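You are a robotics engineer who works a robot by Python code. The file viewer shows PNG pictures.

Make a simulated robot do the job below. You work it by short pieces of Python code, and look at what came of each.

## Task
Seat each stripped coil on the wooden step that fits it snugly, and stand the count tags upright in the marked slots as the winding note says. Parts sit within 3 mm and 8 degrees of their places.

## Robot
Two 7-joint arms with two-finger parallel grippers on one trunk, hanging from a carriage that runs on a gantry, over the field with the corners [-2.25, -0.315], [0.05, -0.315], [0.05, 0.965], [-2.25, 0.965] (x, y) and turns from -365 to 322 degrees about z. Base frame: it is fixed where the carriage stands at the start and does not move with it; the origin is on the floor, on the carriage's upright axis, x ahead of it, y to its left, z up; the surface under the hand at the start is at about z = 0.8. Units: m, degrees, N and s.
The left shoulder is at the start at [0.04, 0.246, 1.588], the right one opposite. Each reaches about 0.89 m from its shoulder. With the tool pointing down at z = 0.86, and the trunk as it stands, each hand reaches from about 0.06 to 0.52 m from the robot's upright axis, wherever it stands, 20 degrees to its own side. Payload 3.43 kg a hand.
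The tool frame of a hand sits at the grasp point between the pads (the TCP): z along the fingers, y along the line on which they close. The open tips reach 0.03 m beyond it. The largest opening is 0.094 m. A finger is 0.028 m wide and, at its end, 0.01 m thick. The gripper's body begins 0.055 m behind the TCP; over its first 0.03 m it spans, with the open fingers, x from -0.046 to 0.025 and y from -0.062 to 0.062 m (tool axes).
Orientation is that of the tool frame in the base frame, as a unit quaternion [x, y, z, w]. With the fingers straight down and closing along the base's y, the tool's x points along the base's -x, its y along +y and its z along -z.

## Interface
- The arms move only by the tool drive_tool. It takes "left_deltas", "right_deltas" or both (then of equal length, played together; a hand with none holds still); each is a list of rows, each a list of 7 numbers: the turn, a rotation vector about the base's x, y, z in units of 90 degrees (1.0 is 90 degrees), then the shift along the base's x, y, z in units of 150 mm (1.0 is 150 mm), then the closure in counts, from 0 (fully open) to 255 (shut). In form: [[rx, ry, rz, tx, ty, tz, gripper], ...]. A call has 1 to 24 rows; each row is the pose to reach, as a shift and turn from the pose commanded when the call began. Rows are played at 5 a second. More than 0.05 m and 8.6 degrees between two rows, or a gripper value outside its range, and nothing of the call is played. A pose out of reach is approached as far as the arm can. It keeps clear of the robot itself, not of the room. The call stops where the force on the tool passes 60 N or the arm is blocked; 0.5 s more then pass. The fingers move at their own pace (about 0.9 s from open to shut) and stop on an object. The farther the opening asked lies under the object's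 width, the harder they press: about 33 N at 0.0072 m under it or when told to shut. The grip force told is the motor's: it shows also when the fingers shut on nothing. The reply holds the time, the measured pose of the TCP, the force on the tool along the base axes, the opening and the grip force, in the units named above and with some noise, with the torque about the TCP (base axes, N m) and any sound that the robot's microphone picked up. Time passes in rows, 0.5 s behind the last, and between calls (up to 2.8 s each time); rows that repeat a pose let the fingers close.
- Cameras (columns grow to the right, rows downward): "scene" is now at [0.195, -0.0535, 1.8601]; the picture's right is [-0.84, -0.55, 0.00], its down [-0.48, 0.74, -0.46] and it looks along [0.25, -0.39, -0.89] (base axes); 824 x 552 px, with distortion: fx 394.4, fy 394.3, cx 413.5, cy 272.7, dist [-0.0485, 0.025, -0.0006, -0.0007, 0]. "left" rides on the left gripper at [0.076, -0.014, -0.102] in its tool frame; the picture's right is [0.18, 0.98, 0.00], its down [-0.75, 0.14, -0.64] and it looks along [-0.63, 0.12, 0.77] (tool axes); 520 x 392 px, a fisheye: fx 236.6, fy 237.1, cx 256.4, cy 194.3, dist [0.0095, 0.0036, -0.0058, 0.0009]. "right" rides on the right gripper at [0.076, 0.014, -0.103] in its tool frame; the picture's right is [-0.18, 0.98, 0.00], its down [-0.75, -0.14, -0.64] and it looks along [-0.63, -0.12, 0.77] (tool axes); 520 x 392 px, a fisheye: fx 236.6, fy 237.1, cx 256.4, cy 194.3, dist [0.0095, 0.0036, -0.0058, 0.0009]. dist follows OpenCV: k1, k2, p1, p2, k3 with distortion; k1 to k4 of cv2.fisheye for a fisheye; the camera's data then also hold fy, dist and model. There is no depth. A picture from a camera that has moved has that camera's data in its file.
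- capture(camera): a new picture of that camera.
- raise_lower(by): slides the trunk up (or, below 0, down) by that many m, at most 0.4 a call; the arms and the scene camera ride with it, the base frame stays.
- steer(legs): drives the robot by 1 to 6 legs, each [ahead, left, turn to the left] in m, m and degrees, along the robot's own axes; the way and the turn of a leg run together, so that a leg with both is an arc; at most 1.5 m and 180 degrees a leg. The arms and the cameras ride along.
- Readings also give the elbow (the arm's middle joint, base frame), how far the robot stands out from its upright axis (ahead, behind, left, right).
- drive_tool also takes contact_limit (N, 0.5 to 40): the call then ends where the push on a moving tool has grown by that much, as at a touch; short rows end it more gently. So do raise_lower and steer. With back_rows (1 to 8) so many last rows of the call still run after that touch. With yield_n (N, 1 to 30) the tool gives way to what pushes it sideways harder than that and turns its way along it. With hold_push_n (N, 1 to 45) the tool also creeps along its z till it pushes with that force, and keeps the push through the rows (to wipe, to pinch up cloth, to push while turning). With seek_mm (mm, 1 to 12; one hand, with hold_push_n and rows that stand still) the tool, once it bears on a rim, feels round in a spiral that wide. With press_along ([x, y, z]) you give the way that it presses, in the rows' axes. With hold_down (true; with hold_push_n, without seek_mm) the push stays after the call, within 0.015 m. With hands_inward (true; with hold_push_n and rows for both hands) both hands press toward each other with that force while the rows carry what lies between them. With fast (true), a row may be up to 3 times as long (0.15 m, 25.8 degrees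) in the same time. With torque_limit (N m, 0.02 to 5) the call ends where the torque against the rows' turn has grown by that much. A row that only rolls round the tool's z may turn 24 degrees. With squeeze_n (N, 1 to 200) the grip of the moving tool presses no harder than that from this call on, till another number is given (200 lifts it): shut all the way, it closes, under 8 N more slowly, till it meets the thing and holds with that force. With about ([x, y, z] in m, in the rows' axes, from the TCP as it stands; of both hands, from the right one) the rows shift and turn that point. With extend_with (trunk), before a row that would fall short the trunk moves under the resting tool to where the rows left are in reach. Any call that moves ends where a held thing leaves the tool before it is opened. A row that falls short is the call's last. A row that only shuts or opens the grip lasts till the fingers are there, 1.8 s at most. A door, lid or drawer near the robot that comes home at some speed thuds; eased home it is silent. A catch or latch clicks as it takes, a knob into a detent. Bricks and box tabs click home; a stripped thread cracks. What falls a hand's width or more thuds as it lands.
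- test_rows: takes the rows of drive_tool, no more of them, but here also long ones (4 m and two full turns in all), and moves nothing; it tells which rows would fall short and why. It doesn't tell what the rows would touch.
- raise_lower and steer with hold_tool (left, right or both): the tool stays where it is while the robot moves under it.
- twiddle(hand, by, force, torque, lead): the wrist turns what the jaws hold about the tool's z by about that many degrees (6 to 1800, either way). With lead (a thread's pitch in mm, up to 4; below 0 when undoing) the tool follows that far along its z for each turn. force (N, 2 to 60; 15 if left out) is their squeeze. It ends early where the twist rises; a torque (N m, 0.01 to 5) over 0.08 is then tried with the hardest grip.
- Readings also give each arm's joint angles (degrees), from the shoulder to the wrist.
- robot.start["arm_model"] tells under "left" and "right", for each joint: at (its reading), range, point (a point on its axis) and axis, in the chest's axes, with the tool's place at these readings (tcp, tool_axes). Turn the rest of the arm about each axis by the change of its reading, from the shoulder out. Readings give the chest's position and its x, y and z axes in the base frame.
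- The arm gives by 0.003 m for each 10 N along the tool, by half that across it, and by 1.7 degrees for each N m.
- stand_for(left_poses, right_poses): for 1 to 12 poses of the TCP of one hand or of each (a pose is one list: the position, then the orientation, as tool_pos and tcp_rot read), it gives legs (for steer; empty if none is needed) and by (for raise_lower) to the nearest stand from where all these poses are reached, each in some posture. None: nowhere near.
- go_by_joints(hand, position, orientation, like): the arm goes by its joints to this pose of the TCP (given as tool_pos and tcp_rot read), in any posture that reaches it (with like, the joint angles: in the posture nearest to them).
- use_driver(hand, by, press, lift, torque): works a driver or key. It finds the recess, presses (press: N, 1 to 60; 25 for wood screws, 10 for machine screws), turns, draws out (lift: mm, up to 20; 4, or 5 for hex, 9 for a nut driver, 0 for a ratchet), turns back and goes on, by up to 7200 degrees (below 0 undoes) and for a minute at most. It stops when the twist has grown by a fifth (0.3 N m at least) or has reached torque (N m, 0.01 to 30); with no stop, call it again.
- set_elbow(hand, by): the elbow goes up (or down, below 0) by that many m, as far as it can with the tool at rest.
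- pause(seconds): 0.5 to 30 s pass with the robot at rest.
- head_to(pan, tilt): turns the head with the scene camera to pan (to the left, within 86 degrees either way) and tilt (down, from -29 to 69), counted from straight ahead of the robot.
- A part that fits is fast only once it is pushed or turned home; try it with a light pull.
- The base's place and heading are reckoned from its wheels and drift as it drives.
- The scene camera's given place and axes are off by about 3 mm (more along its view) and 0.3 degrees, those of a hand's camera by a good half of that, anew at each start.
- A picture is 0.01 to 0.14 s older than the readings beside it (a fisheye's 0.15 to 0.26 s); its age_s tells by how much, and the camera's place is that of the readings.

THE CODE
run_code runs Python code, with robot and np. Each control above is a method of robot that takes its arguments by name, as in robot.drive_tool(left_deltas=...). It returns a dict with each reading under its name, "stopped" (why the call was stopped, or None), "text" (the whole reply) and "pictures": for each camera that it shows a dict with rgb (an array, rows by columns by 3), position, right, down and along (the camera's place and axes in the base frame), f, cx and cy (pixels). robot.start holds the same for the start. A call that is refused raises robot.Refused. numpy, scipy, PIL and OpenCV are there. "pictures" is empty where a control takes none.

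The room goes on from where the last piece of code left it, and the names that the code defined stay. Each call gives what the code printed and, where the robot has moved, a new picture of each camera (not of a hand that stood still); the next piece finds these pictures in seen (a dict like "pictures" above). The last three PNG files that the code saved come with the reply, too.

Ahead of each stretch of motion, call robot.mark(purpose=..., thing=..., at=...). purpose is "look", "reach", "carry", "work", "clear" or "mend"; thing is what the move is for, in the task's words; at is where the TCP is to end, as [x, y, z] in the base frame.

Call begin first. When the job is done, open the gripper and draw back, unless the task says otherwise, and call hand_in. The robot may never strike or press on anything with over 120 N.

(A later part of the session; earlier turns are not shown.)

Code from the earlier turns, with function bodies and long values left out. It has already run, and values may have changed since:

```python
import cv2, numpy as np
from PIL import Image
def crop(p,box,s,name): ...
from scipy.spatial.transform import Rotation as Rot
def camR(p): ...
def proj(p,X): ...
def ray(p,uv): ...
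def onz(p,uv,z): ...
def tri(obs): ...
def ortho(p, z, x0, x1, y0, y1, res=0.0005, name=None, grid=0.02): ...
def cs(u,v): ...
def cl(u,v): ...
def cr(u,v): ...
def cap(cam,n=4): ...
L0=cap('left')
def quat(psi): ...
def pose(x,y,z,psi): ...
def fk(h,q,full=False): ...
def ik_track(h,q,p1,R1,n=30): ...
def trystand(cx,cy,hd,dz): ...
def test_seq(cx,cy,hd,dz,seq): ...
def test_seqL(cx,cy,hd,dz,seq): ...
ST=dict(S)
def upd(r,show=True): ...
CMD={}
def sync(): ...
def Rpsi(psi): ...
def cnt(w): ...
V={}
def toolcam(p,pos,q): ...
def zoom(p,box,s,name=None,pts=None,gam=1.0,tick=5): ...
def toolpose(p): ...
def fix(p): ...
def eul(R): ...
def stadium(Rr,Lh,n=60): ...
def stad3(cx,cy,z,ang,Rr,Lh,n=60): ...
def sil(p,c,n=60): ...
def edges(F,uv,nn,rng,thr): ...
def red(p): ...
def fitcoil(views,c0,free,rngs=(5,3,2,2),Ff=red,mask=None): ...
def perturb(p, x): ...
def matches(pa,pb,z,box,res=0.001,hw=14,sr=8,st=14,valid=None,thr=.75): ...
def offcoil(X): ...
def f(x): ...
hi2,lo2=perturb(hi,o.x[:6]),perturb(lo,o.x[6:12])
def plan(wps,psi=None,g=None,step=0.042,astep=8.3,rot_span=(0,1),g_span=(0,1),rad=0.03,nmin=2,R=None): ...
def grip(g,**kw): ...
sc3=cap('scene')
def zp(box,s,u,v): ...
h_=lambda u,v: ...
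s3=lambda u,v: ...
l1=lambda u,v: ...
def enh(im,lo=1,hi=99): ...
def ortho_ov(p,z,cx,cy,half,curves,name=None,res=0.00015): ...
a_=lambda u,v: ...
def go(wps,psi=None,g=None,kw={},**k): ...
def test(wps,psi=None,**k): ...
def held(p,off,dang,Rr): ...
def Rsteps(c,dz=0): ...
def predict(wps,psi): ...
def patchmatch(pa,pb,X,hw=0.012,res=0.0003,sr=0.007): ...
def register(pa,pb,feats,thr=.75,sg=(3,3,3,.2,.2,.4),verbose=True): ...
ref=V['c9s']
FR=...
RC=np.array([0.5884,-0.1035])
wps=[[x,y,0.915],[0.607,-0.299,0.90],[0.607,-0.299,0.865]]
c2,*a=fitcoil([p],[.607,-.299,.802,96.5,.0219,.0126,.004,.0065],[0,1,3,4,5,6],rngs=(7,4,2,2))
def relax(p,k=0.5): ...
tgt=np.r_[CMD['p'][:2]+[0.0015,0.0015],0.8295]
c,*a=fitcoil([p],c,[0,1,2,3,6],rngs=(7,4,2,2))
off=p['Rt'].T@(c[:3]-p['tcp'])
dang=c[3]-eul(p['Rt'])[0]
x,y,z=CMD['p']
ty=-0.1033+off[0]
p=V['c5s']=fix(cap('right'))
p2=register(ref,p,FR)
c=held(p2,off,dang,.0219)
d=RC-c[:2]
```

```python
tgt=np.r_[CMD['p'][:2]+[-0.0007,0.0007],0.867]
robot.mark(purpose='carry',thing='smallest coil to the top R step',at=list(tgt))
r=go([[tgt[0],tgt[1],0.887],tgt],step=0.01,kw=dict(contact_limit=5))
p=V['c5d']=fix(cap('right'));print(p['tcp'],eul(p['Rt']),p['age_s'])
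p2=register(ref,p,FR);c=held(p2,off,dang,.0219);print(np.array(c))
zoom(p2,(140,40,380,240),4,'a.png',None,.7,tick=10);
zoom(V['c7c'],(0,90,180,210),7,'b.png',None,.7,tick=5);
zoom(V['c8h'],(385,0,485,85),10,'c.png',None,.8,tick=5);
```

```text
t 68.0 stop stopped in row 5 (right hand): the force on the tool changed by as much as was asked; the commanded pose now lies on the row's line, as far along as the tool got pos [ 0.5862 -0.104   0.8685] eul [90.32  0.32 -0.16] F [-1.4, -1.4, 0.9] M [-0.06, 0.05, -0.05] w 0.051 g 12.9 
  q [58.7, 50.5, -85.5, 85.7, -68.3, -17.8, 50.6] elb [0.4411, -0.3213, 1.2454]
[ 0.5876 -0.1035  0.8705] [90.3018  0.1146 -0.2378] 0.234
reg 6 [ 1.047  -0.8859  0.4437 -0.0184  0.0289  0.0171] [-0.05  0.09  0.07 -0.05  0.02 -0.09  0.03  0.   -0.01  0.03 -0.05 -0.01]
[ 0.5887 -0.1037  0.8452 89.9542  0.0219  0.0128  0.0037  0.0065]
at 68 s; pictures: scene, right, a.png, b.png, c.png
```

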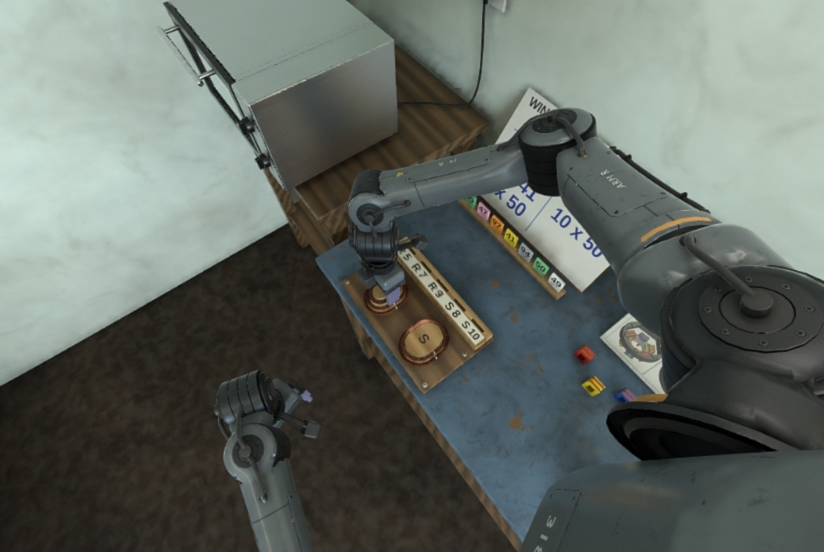

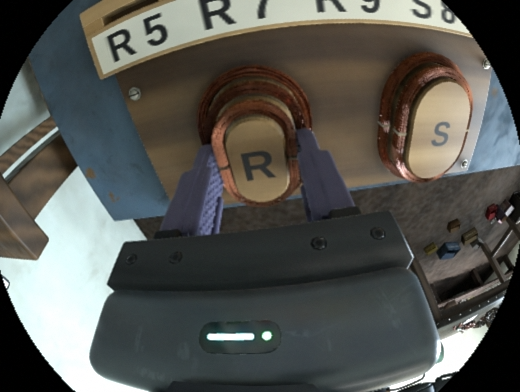

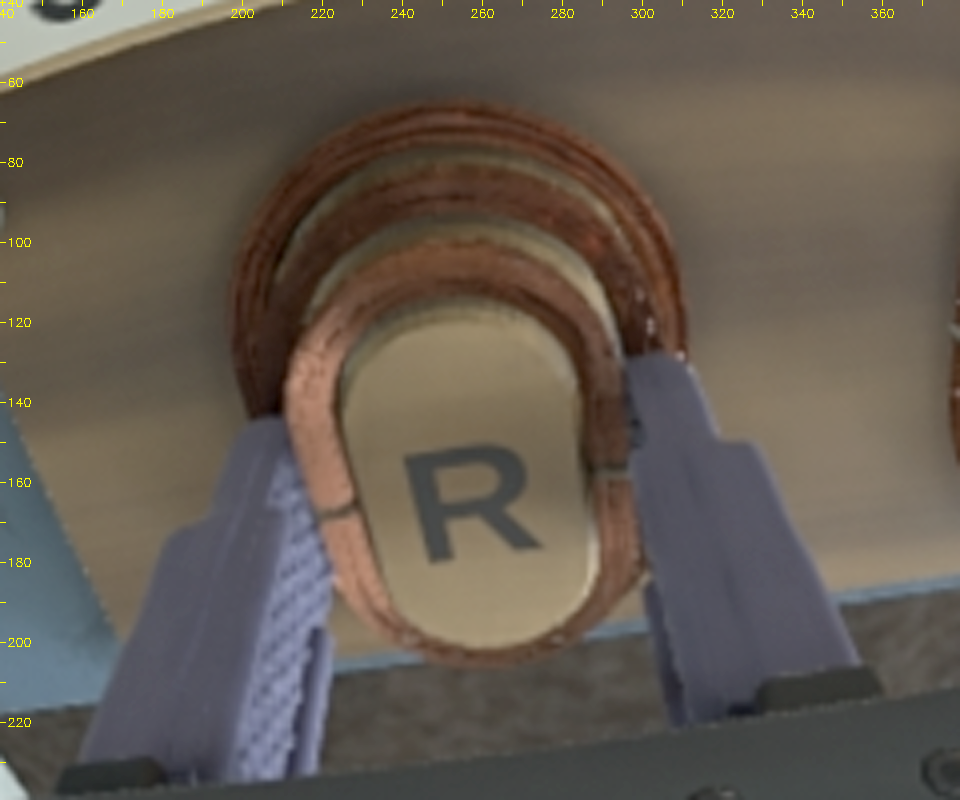

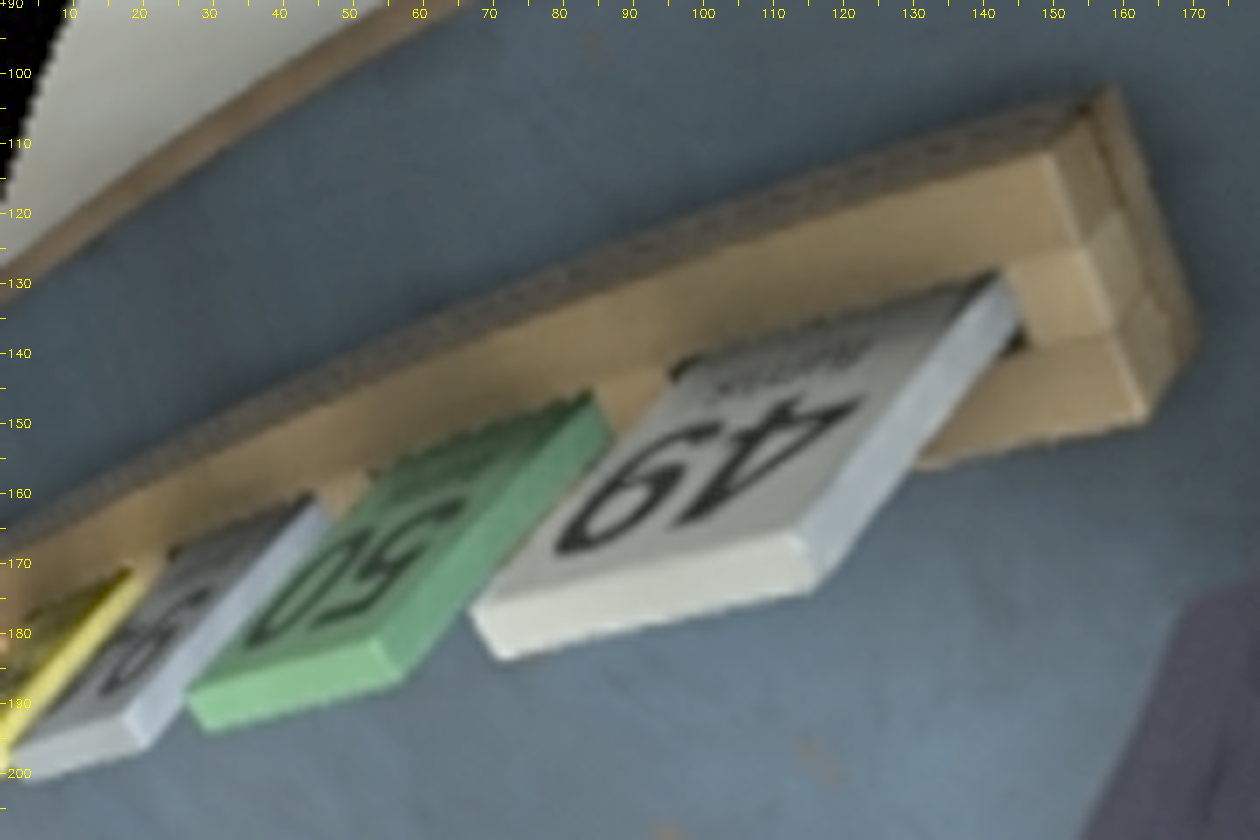

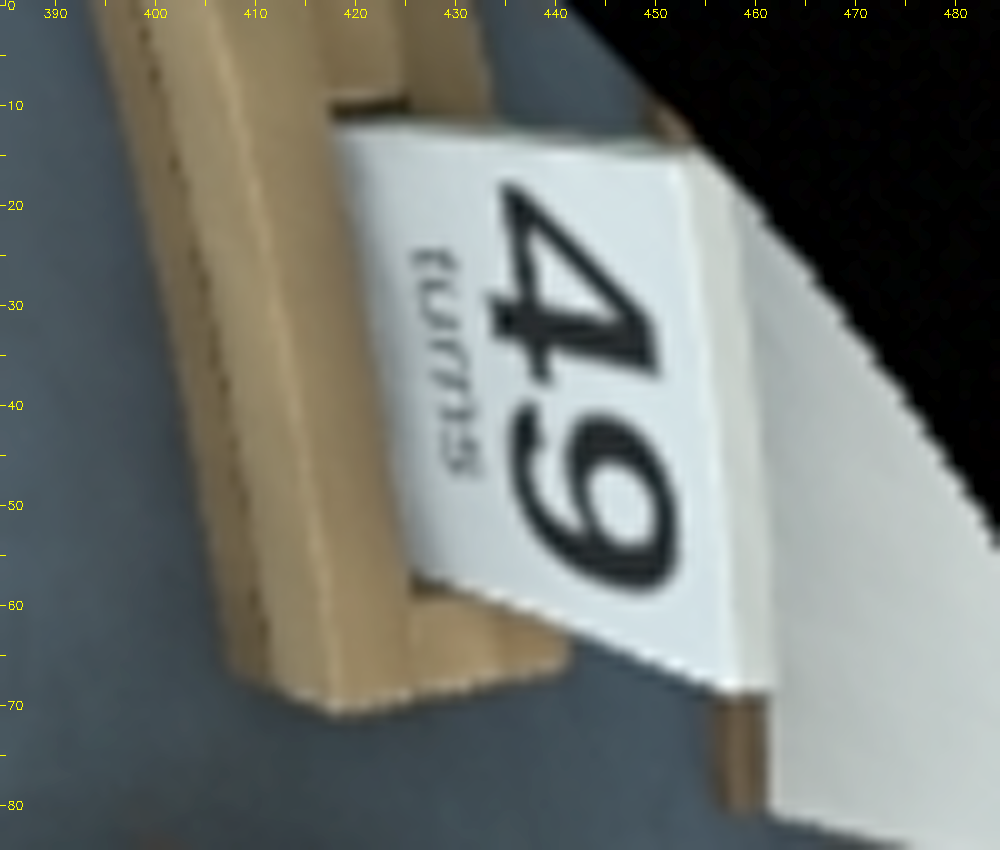

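```python
A,B=V['c7c'],V['c8h']
for nm,a,b in [('top +y-x',(117,173.5),(457,69)),('top -y-x',(113.3,165.5),(462,69)),('top +y+x',(70.8,184),(452.5,15)),('rack +y',(163.3,149.3),(417.5,71)),('rack -y',(149.3,111.5),(441.5,66)),('slot +y-x',(146.3,139.5),(425.7,59.3)),('rack foot',(170.5,138),(407,66.5))]:
    print(nm,*tri([(A,np.array(a)),(B,np.array(b))]))
print(onz(A,[(117,173.5),(113.3,165.5),(70.8,184),(66.5,176.3)],.855))
a=ortho(V['c10s'],0.834,0.36,0.68,-0.24,-0.17,res=0.00025,grid=0.01);b=ortho(V['c8h'],0.834,0.36,0.68,-0.24,-0.17,res=0.00025,grid=0.01);c_=ortho(ref,0.834,0.36,0.68,-0.24,-0.17,res=0.00025,grid=0.01);d_=ortho(hi2,0.834,0.36,0.68,-0.24,-0.17,res=0.00025,grid=0.01)
Image.fromarray(np.vstack([a,b,c_,d_])).save('a.png')
Image.fromarray(np.vstack([ortho(q,0.855,0.33,0.71,-0.455,-0.395,res=0.0003,grid=0.02) for q in (hi2,lo2,V['c7h'],sc3,L0)])).save('b.png')
zoom(V['c8c'],(20,0,190,200),6,'c.png',None,.7,tick=10);
```

```text
top +y-x [ 0.3526 -0.425   0.8491] [array([-0.5, -0.1]), array([-0.2,  0.3])]
top -y-x [ 0.3521 -0.4298  0.8493] [array([-0.5, -0.1]), array([-0.2,  0.3])]
top +y+x [ 0.3883 -0.4254  0.8497] [array([-1. , -0.1]), array([-0.6,  0.5])]
rack +y [ 0.3428 -0.4149  0.8127] [array([-0.6, -0.2]), array([-0.2,  0.4])]
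rack -y [ 0.3427 -0.4403  0.8129] [array([-1.1, -0.3]), array([-0.4,  0.6])]
slot +y-x [ 0.351  -0.424   0.8133] [array([-0.7, -0.2]), array([-0.3,  0.5])]
rack foot [ 0.3429 -0.4147  0.7974] [array([-0.6, -0.2]), array([-0.2,  0.5])]
[[ 0.3471 -0.4282  0.855 ]
 [ 0.3468 -0.4326  0.855 ]
 [ 0.3806 -0.4282  0.855 ]
 [ 0.3802 -0.4331  0.855 ]]
at 68 s; pictures: a.png, b.png, c.png
```

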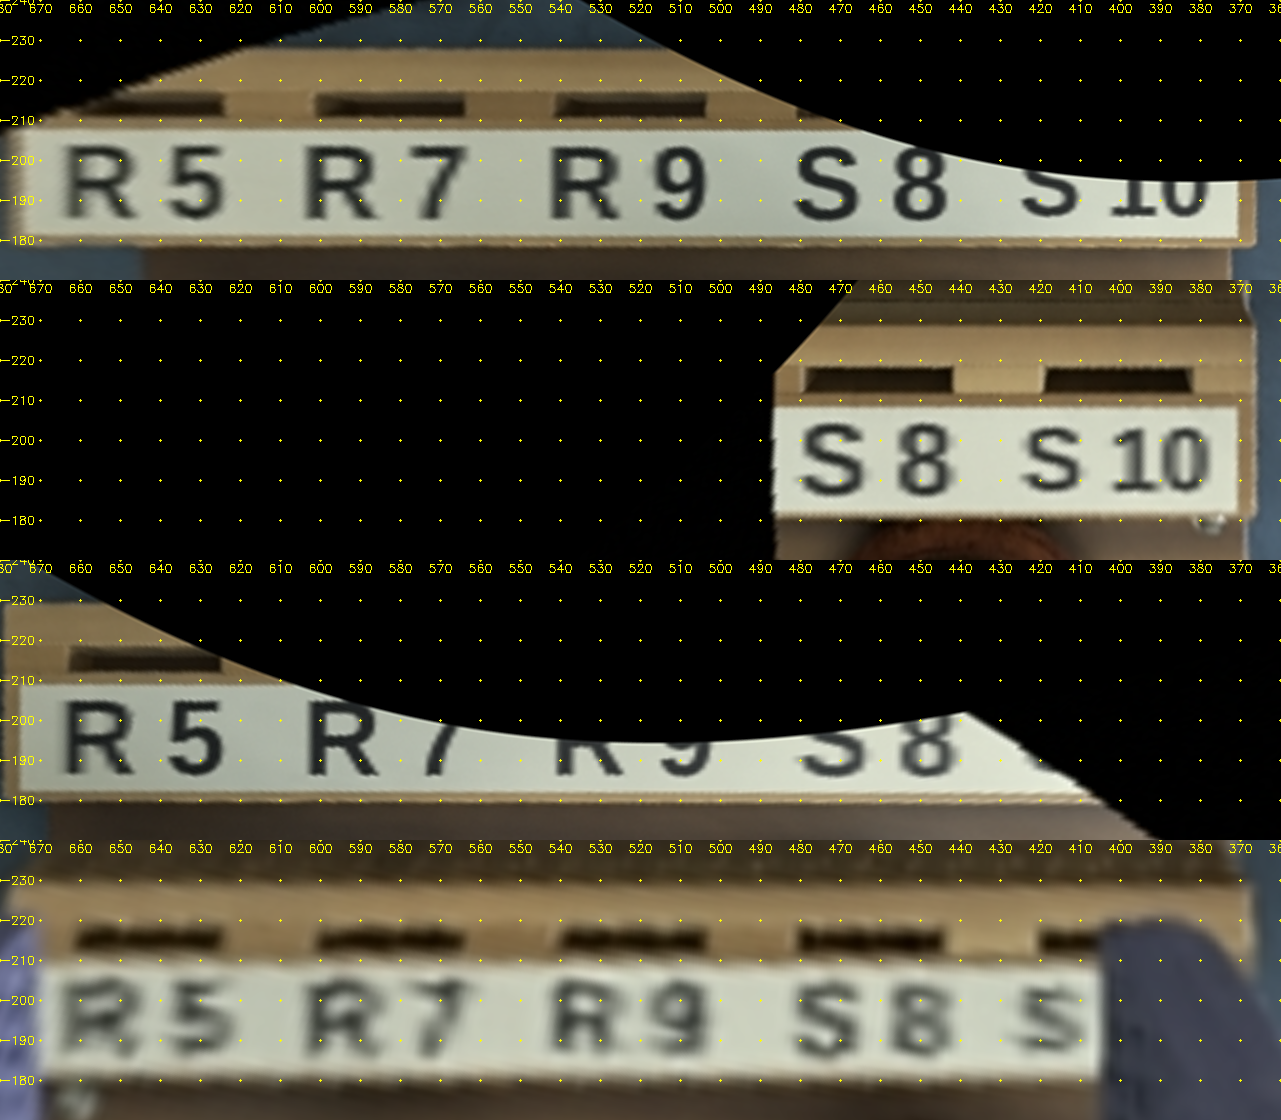

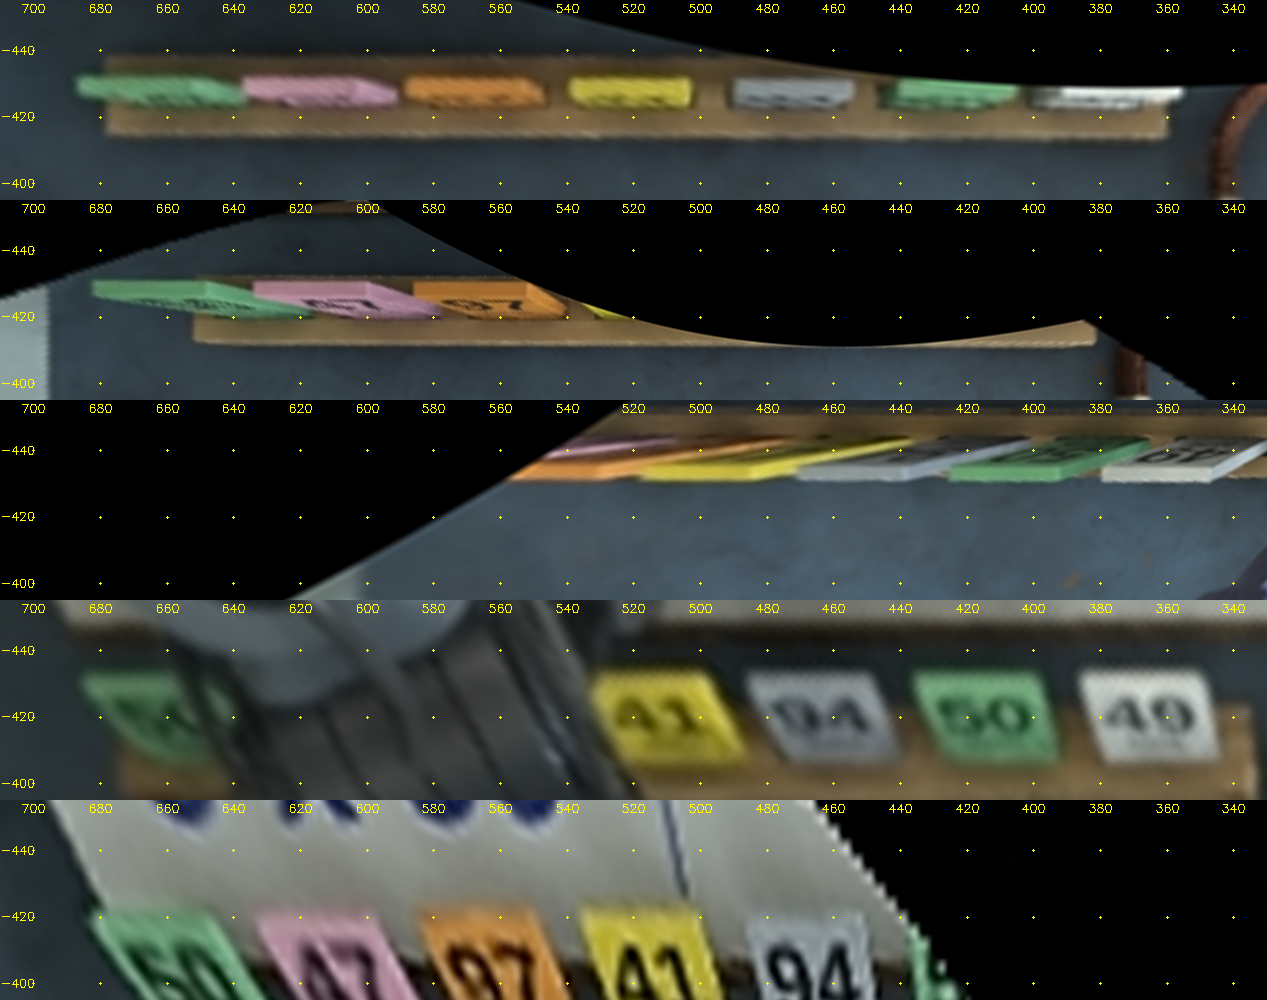

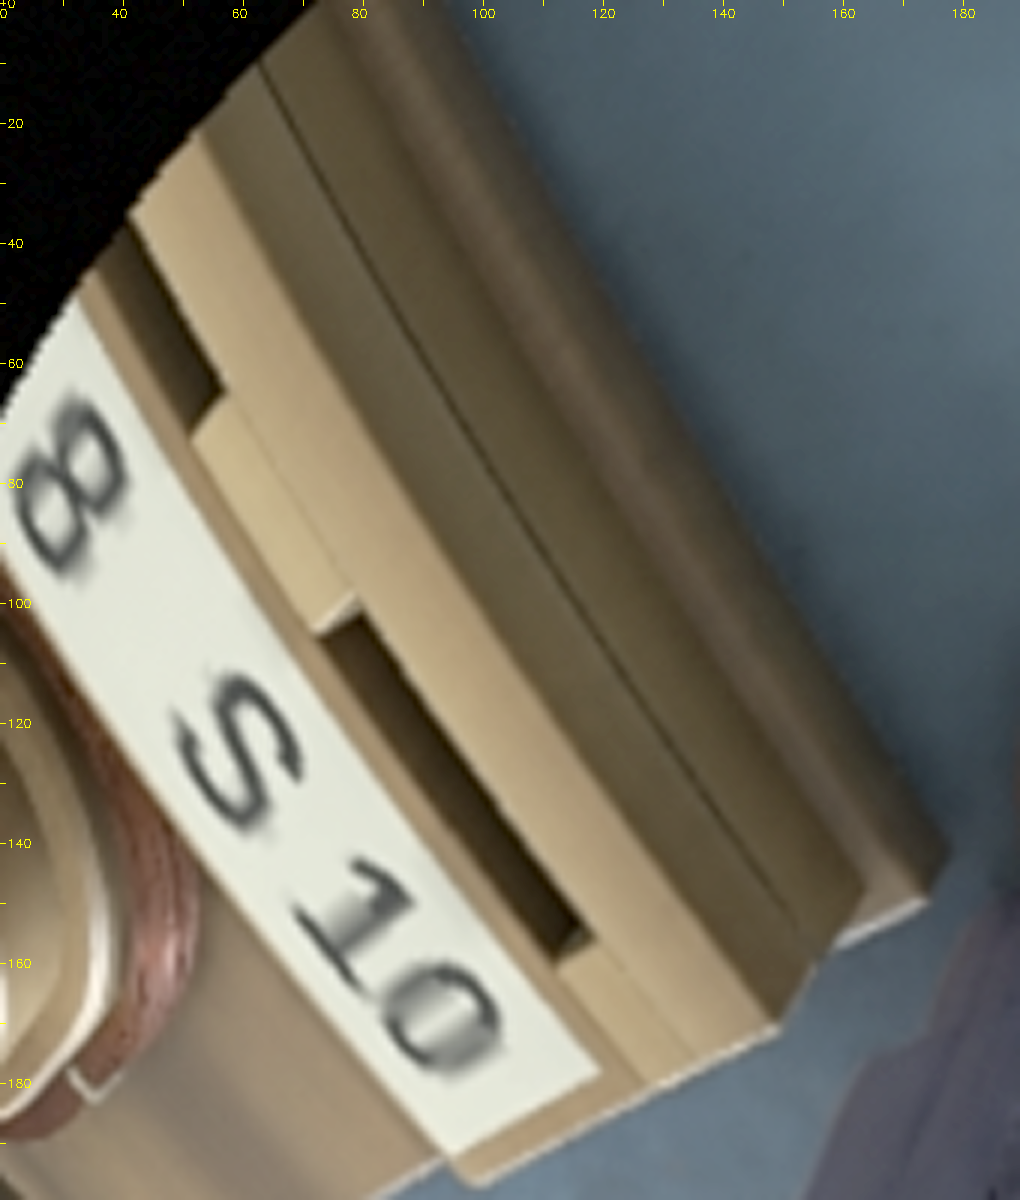

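```python
relax(V['c5d'],.5)
TX={'49':.3704,'50a':.4206,'41':.521,'97':.5712,'50b':.6716};TY=-.4275
SX={'R5':.643,'R7':.5825,'R9':.522,'S8':.4615,'S10':.401};SY=-.215
def test_long(seq):
    rows=[[0,0,(psi-eul(CMD['R'].as_matrix())[0])/90,*((np.array([x,y,z])-CMD['p'])/.15),100] for x,y,z,psi in seq]
    t=robot.test_rows(right_deltas=rows)['text'];print(t);return t
seq=[]
for t,s in [('49','R5'),('41','R7'),('50b','R9'),('97','S8'),('50a','S10')]:
    seq+=[(TX[t],TY,.86,0),(TX[t],TY,.92,0),(SX[s],SY,.88,0),(SX[s],SY,.92,0)]
ok=test_long(seq)
assert 'every row' in ok
x,y,z=CMD['p']
wps=[[x,y,0.92],[TX['49'],TY,0.92],[TX['49'],TY,0.893]]
robot.mark(purpose='clear',thing='smallest coil',at=[x,y,0.92])
grip(cnt(0.063))
robot.mark(purpose='reach',thing='count tag 49',at=[TX['49'],TY,0.86])
r=go(wps,psi=0,rot_span=(.08,.94),g=cnt(0.026),g_span=(.3,.7))
p=V['t49h']=fix(cap('right'));print(p['tcp'],eul(p['Rt']),p['age_s'])
def boxpts(cx,cy,z1,z0,hx=.018,hy=.0025):
    P=[]
    for sx in(-1,1):
        for sy in(-1,1): P+=[[cx+sx*hx,cy+sy*hy,z] for z in np.linspace(z0,z1,8)]
    for sy in(-1,1): P+=[[cx+x,cy+sy*hy,z1] for x in np.linspace(-hx,hx,10)]
    return np.array(P)
zoom(p,(205,70,305,180),10,'a.png',proj(p,boxpts(TX['49'],TY,.8493,.813)),.8,tick=5);
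zoom(cap('scene'),(335,255,485,400),7,'c.png',None,.9,tick=10);
```

```text
every row is in reach
t 68.7 stop None pos [ 0.5868 -0.1027  0.8695] eul [89.84  0.24 -0.24] F [-0.8, 0.0, 0.1] M [0.02, 0.0, -0.02] w 0.0629 g 0.0 
  q [58.6, 50.3, -85.4, 85.5, -68.4, -17.8, 51.0] elb [0.4414, -0.3222, 1.2436]
t 72.1 stop None pos [ 0.3682 -0.4275  0.894 ] eul [-0.34 -0.11 -0.23] F [0.0, -0.6, -0.4] M [0.01, -0.03, 0.03] w 0.0259 g 0.0 
  q [40.3, 105.0, -100.3, 112.9, -30.6, -8.6, 112.1] elb [0.2388, -0.4966, 1.4086]
[ 0.3705 -0.4264  0.8947] [-0.4554 -0.1198 -0.1287] 0.233
at 72 s; pictures: scene, right, a.png, c.png
```

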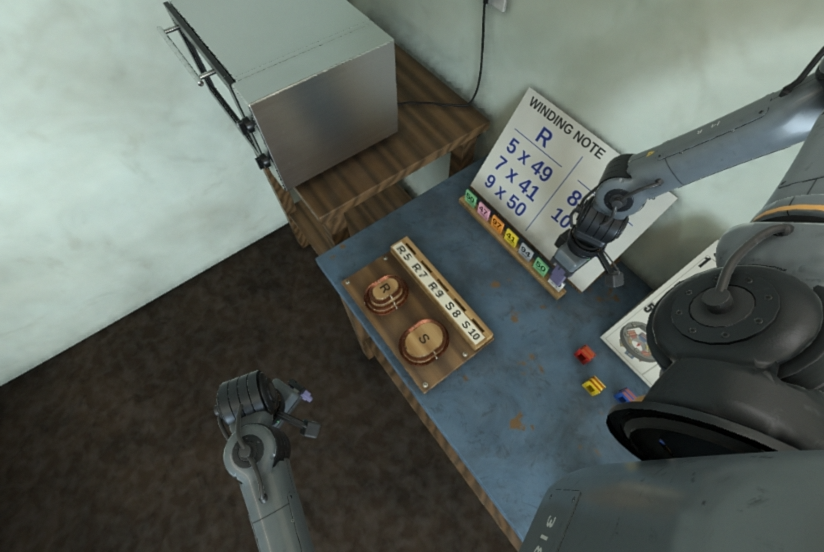

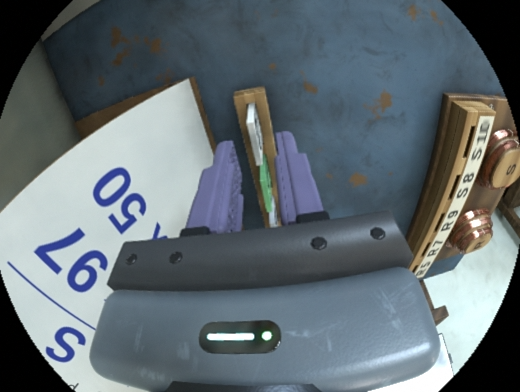

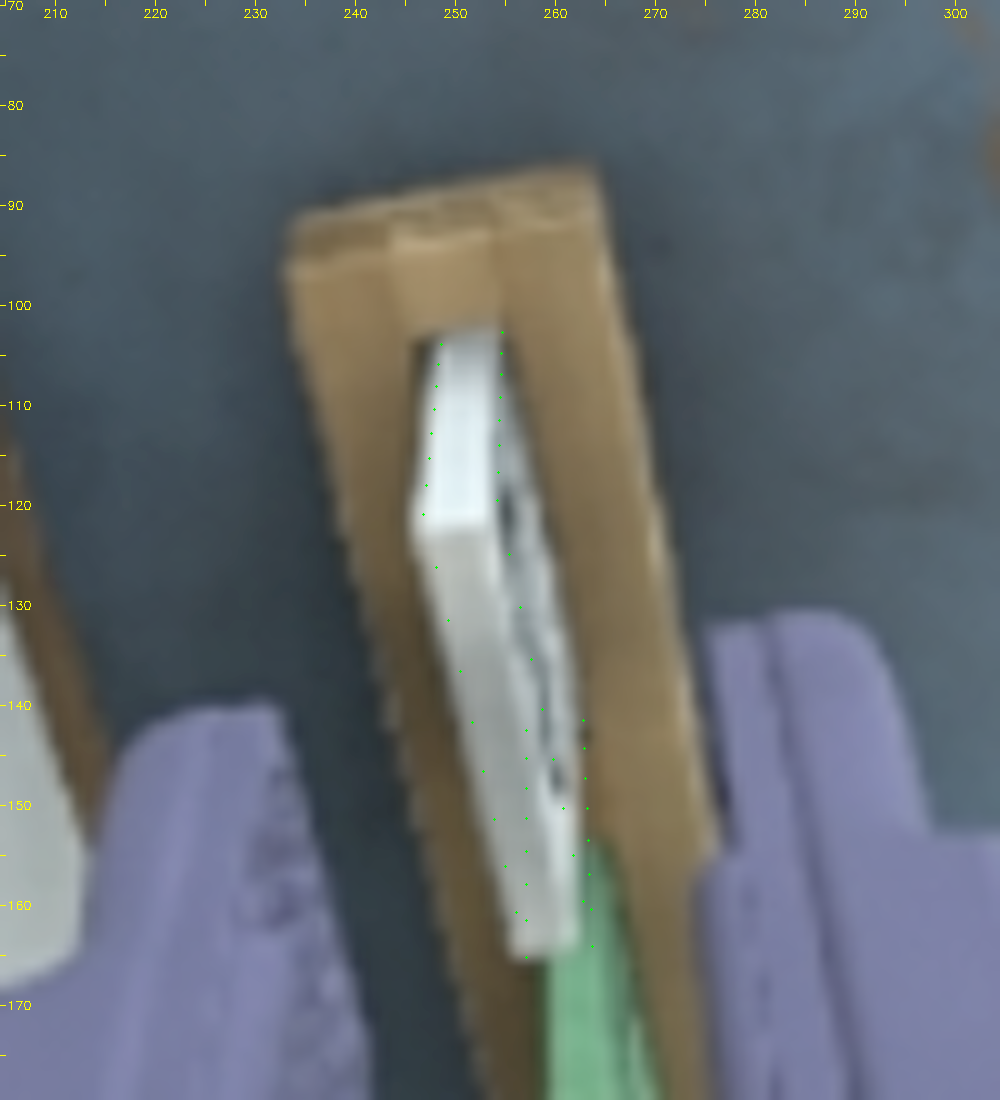

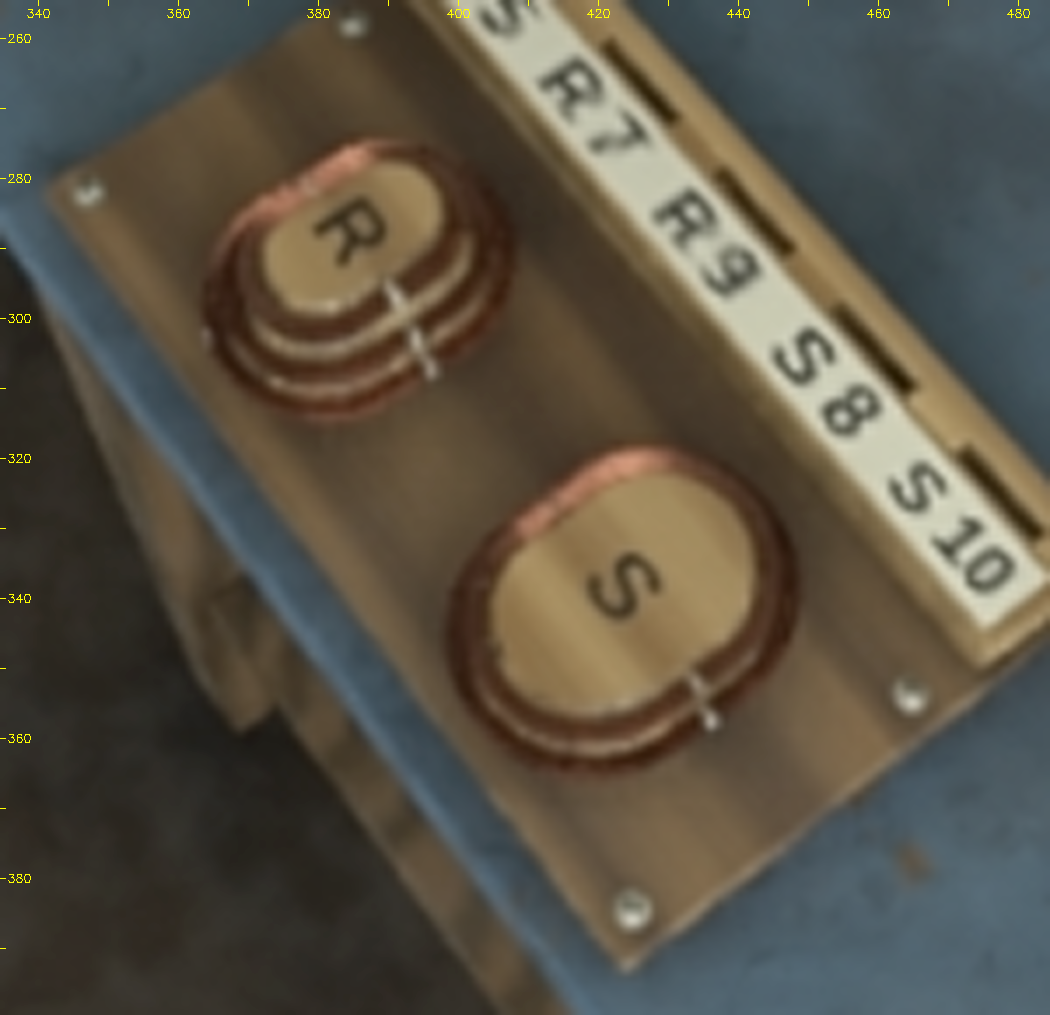

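```python
def tagtop(p,n,f_):
    X=onz(p,[n,f_],.8493);L=np.linalg.norm(X[1]-X[0]);print('top',X.mean(0),'len',L,'yaw',np.degrees(np.arctan2(*(X[1]-X[0])[[1,0]])),'rel',X.mean(0)-p['tcp']);return X.mean(0)
T=tagtop(p,(249.5,122.4),(259,165));rk=onz(p,[(250.2,102.9),(248.7,93.7)],.813);print(rk)
def picktag(name,p,d):
    relax(p,.5)
    tgt=np.r_[CMD['p'][:2]+d,0.860]
    robot.mark(purpose='reach',thing='count tag '+name[:2],at=list(tgt))
    r=go([[tgt[0],tgt[1],0.882],tgt],psi=0,rot_span=(0,.35),step=0.015)
    grip(255,squeeze_n=15)
    p=V['t'+name+'c']=fix(cap('right'));print(p['tcp'],eul(p['Rt']))
    zoom(p,(205,85,305,195),10,'a.png',proj(p,boxpts(*p['tcp'][:2],.8493,.813)[:16]),.8,tick=5);return p
p=picktag('49',p,np.array([T[0],(T[1]+rk[:,1].mean())/2])-p['tcp'][:2])
```

```text
top [ 0.3711 -0.4286  0.8493] len 0.034647558181997495 yaw -0.16868658273833226 rel [ 0.0006 -0.0021 -0.0454]
[[ 0.3518 -0.4286  0.813 ]
 [ 0.344  -0.4282  0.813 ]]
t 73.3 stop None pos [ 0.3705 -0.43    0.8604] eul [-0.   -0.11 -0.34] F [0.0, 0.2, 0.2] M [0.01, 0.03, 0.0] w 0.0259 g 0.1 
  q [38.6, 99.7, -102.8, 108.0, -26.1, -8.9, 111.6] elb [0.2593, -0.4927, 1.3841]
t 75.6 stop None pos [ 0.3705 -0.4303  0.8603] eul [-0.   -0.11 -0.23] F [0.9, -0.3, 0.5] M [0.0, 0.02, -0.01] w 0.0039 g 16.9 
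  q [38.5, 99.7, -102.8, 107.9, -26.1, -8.7, 111.5] elb [0.2593, -0.4927, 1.3841]
[ 0.3722 -0.4298  0.8602] [ 0.0736 -0.2343 -0.0648]
at 76 s; pictures: scene, right, a.png
```

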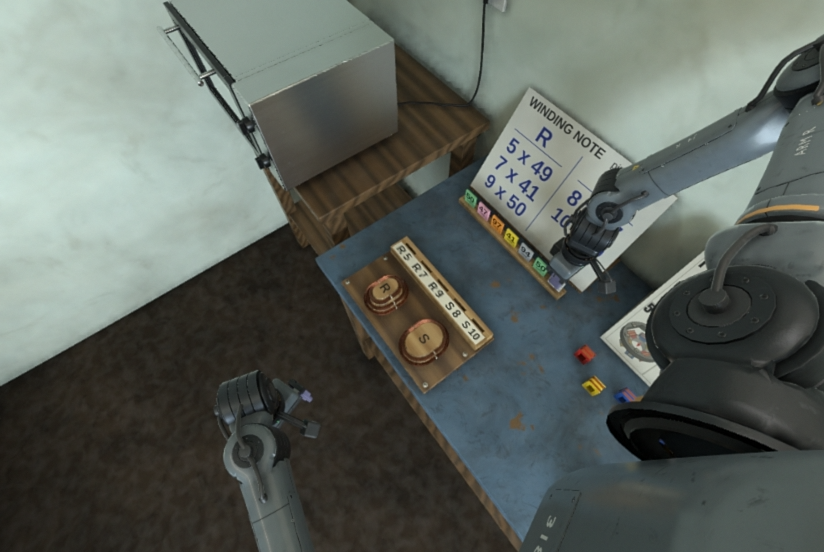

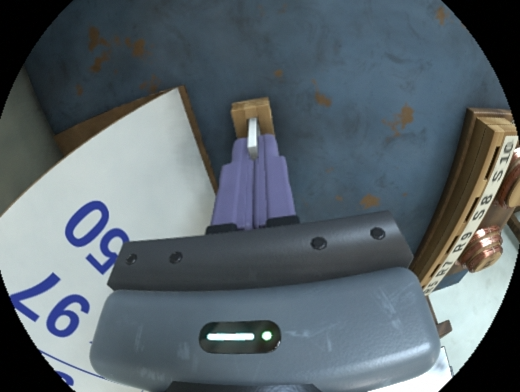

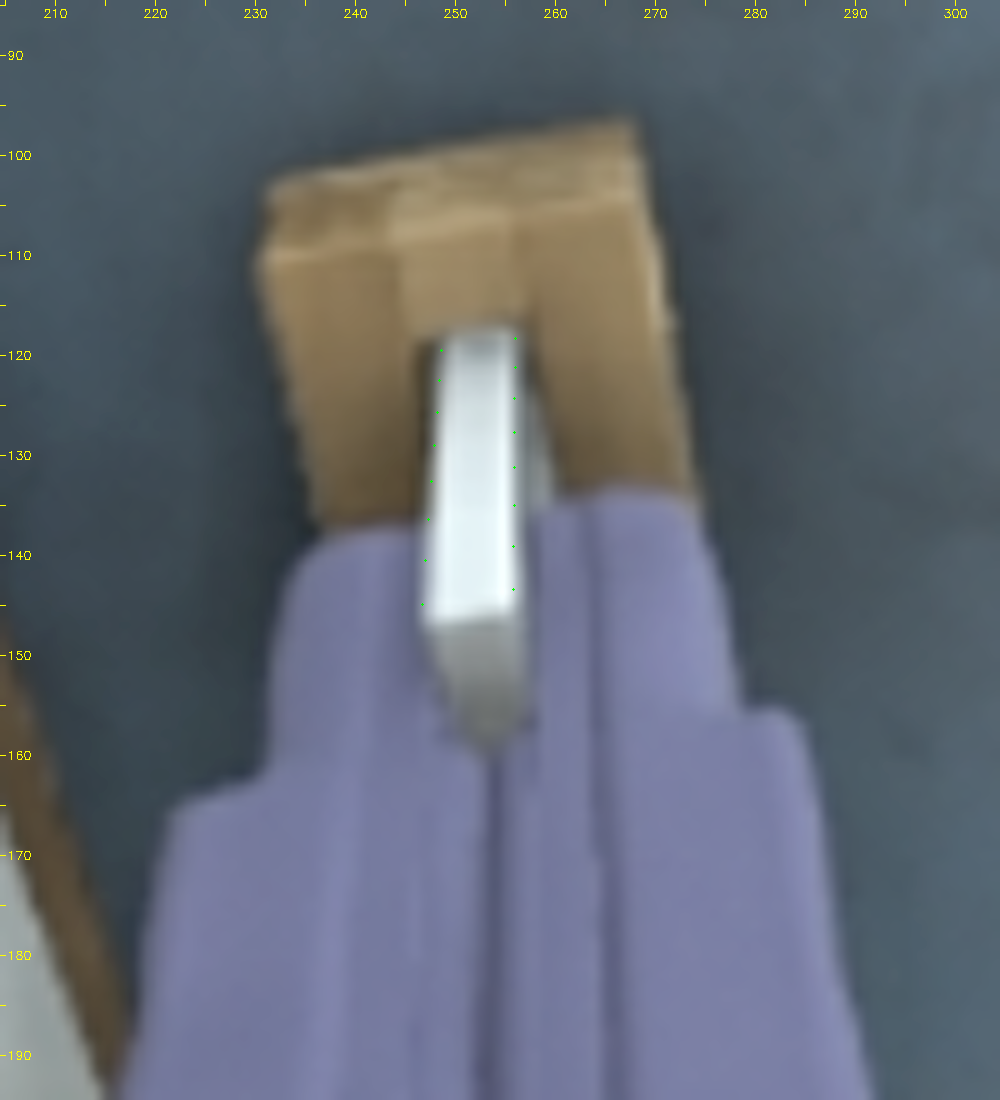

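```python
print('near top',onz(p,(251.5,146.5),.8493)-p['tcp'],'slot end',onz(p,(251.6,117.6),.813)-p['tcp'],'rack end',onz(p,(249.6,107),.813)-p['tcp'],onz(p,(249.6,99.3),.7974)-p['tcp'])
def slotpts(cx,cy,z=.834,hx=.019,hy=.0033):
    return np.array([[cx+x,cy+sy*hy,z] for sy in(-1,1) for x in np.linspace(-hx,hx,12)]+[[cx-hx,cy+y,z] for y in (-hy/3,hy/3)])
def carrytag(name,slot,p,dx=0,dy=0,zh=0.900):
    relax(p,.5);x,y,z=CMD['p'];sx,sy=SX[slot]+dx,SY+dy
    robot.mark(purpose='carry',thing='count tag %s to slot %s'%(name[:2],slot),at=[sx,sy,0.88])
    r=go([[x,y,0.925],[sx,sy,0.925],[sx,sy,zh]],psi=0,rot_span=(.2,.8))
    p=V['t'+name+'s']=fix(cap('right'));print(p['tcp'],eul(p['Rt']))
    zoom(p,(215,80,295,150),14,'a.png',proj(p,slotpts(SX[slot],SY)),.8,tick=5);return p
p=carrytag('49','R5',p,dx=-0.001)
ortho(p,0.834,0.54,0.70,-0.26,-0.15,res=0.00015,grid=0.01,name='b.png');
q=cap('scene');u,v=proj(q,[SX['R5'],SY,.85]).astype(int);zoom(q,(u-30,v-30,u+30,v+30),14,'c.png');
```

```text
near top [-0.0166 -0.0002 -0.0109] slot end [-0.019  -0.0003 -0.0472] rack end [-0.0267 -0.0001 -0.0472] [-0.0273 -0.0005 -0.0628]
t 78.7 stop None pos [ 0.6419 -0.2146  0.9003] eul [ 0.23  0.   -0.  ] F [-0.5, -1.0, -0.3] M [0.01, -0.01, -0.01] w 0.0039 g 17.2 
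  q [58.3, 59.2, -78.7, 76.7, -70.3, -11.5, 123.7] elb [0.4229, -0.3664, 1.2658]
[ 0.6421 -0.2137  0.9014] [0.1374 0.0815 0.0178]
at 79 s; pictures: scene, right, a.png, b.png, c.png
```

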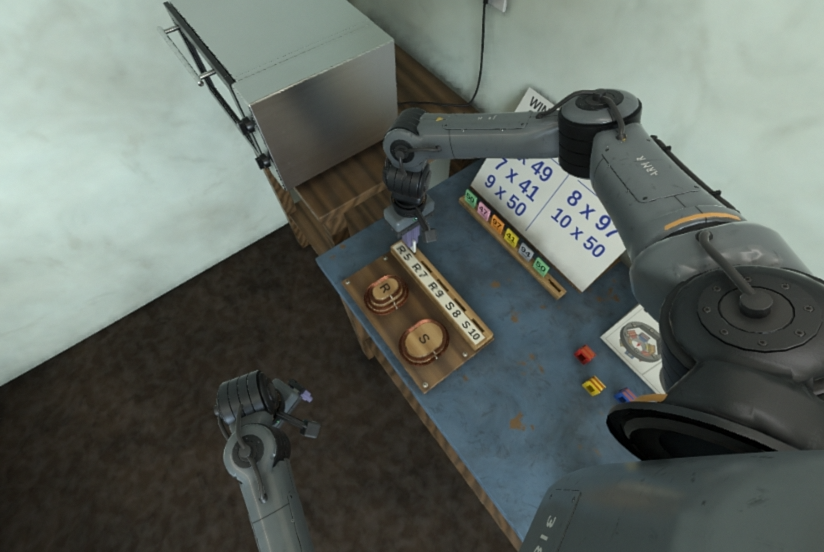

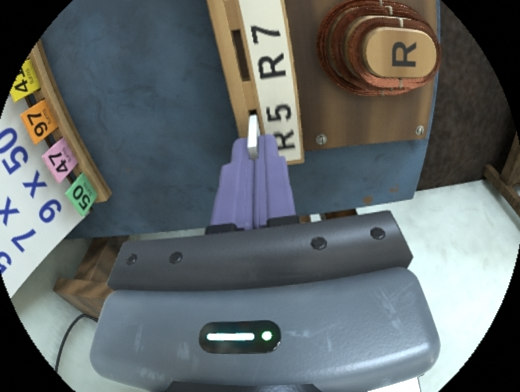

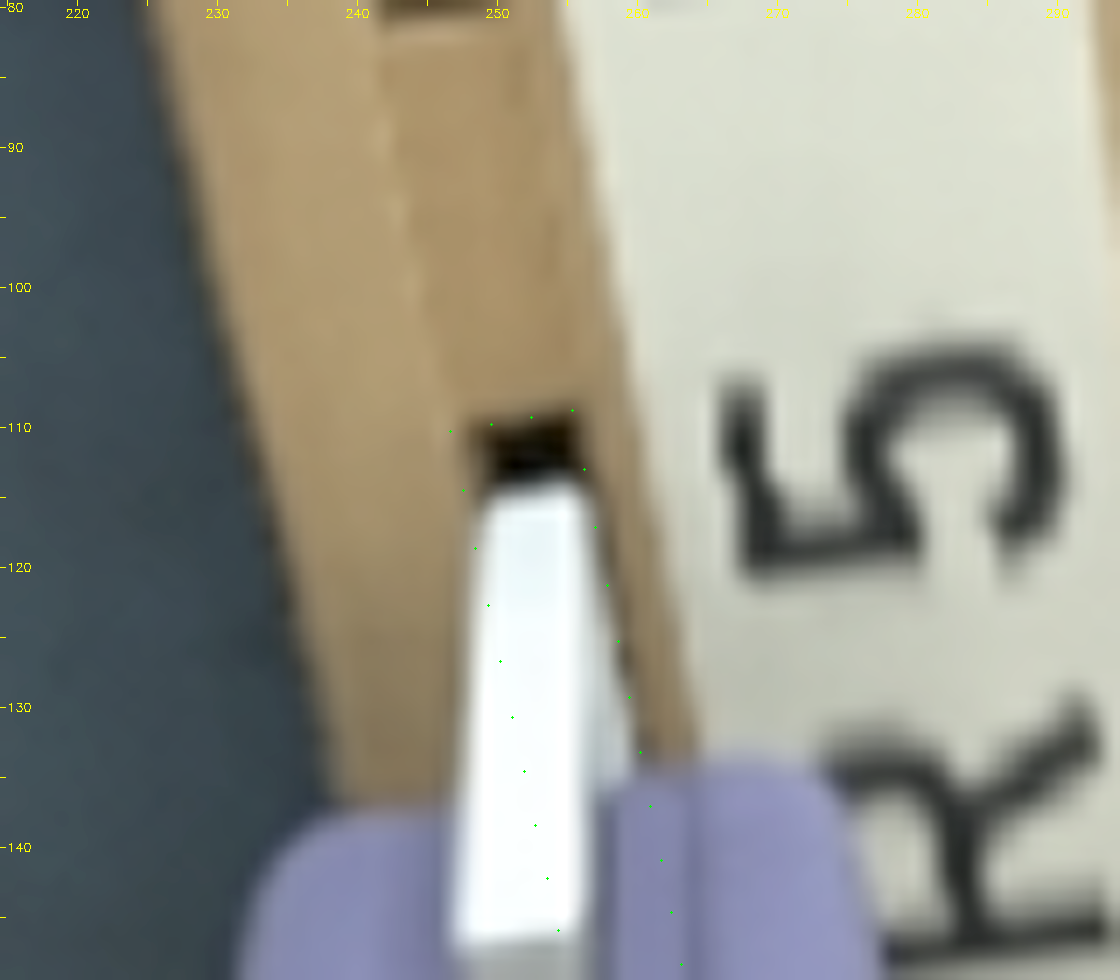

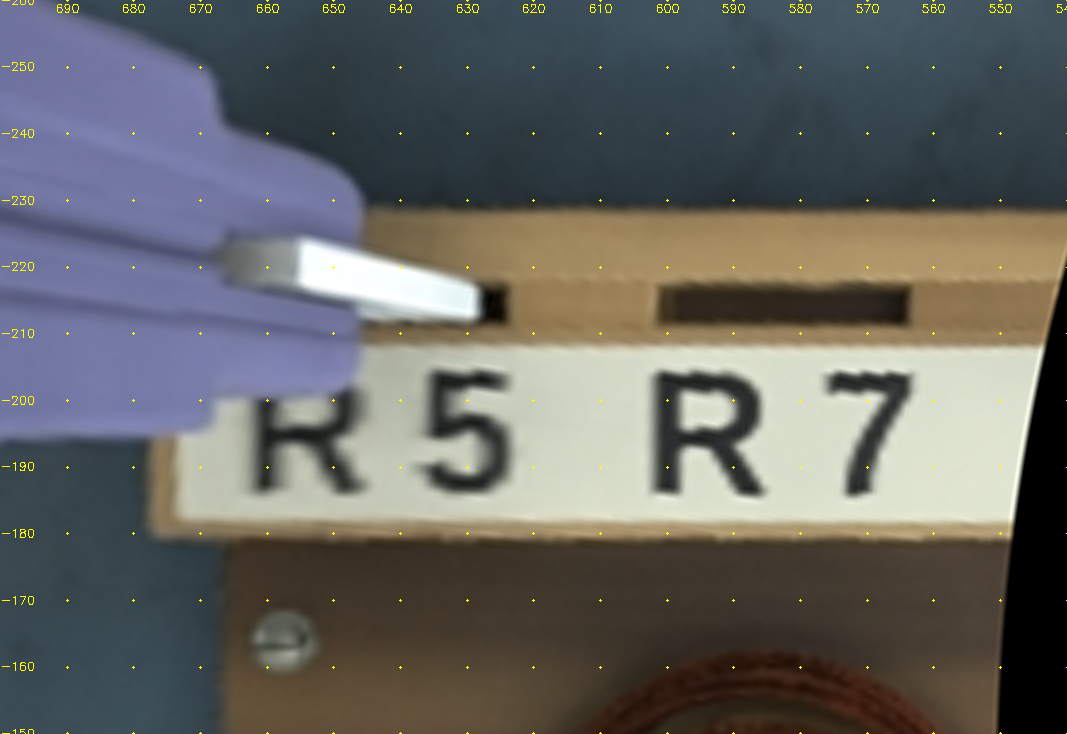

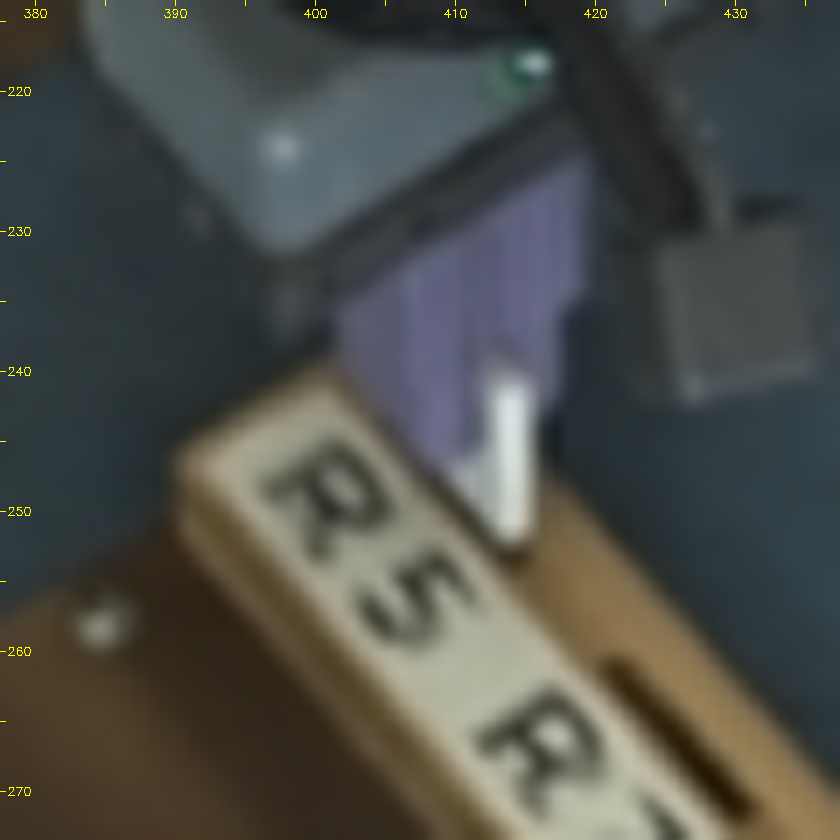

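```python
def inserttag(name,slot,d):
    tgt=np.r_[CMD['p'][:2]+d,0.875]
    robot.mark(purpose='carry',thing='count tag %s to slot %s'%(name[:2],slot),at=list(tgt))
    r=go([[tgt[0],tgt[1],CMD['p'][2]-0.002],tgt],step=0.005,kw=dict(contact_limit=4))
    p=V['t'+name+'d']=fix(cap('right'));print(p['tcp'],eul(p['Rt']))
    zoom(p,(215,95,295,165),14,'a.png',None,.8,tick=5);return p
p=inserttag('49','R5',[0,-0.0007])
```

```text
t 80.8 stop stopped in row 8 (right hand): the force on the tool changed by as much as was asked; the commanded pose now lies on the row's line, as far along as the tool got pos [ 0.6416 -0.216   0.8811] eul [ 0.11  0.   -0.  ] F [0.6, 0.1, 0.3] M [-0.02, -0.05, -0.01] w 0.0039 g 16.9 
  q [56.5, 57.8, -79.1, 74.0, -67.9, -11.6, 122.0] elb [0.4218, -0.3601, 1.2603]
[ 0.6435 -0.2152  0.8795] [ 0.1155 -0.0911 -0.0225]
at 81 s; pictures: scene, right, a.png
```

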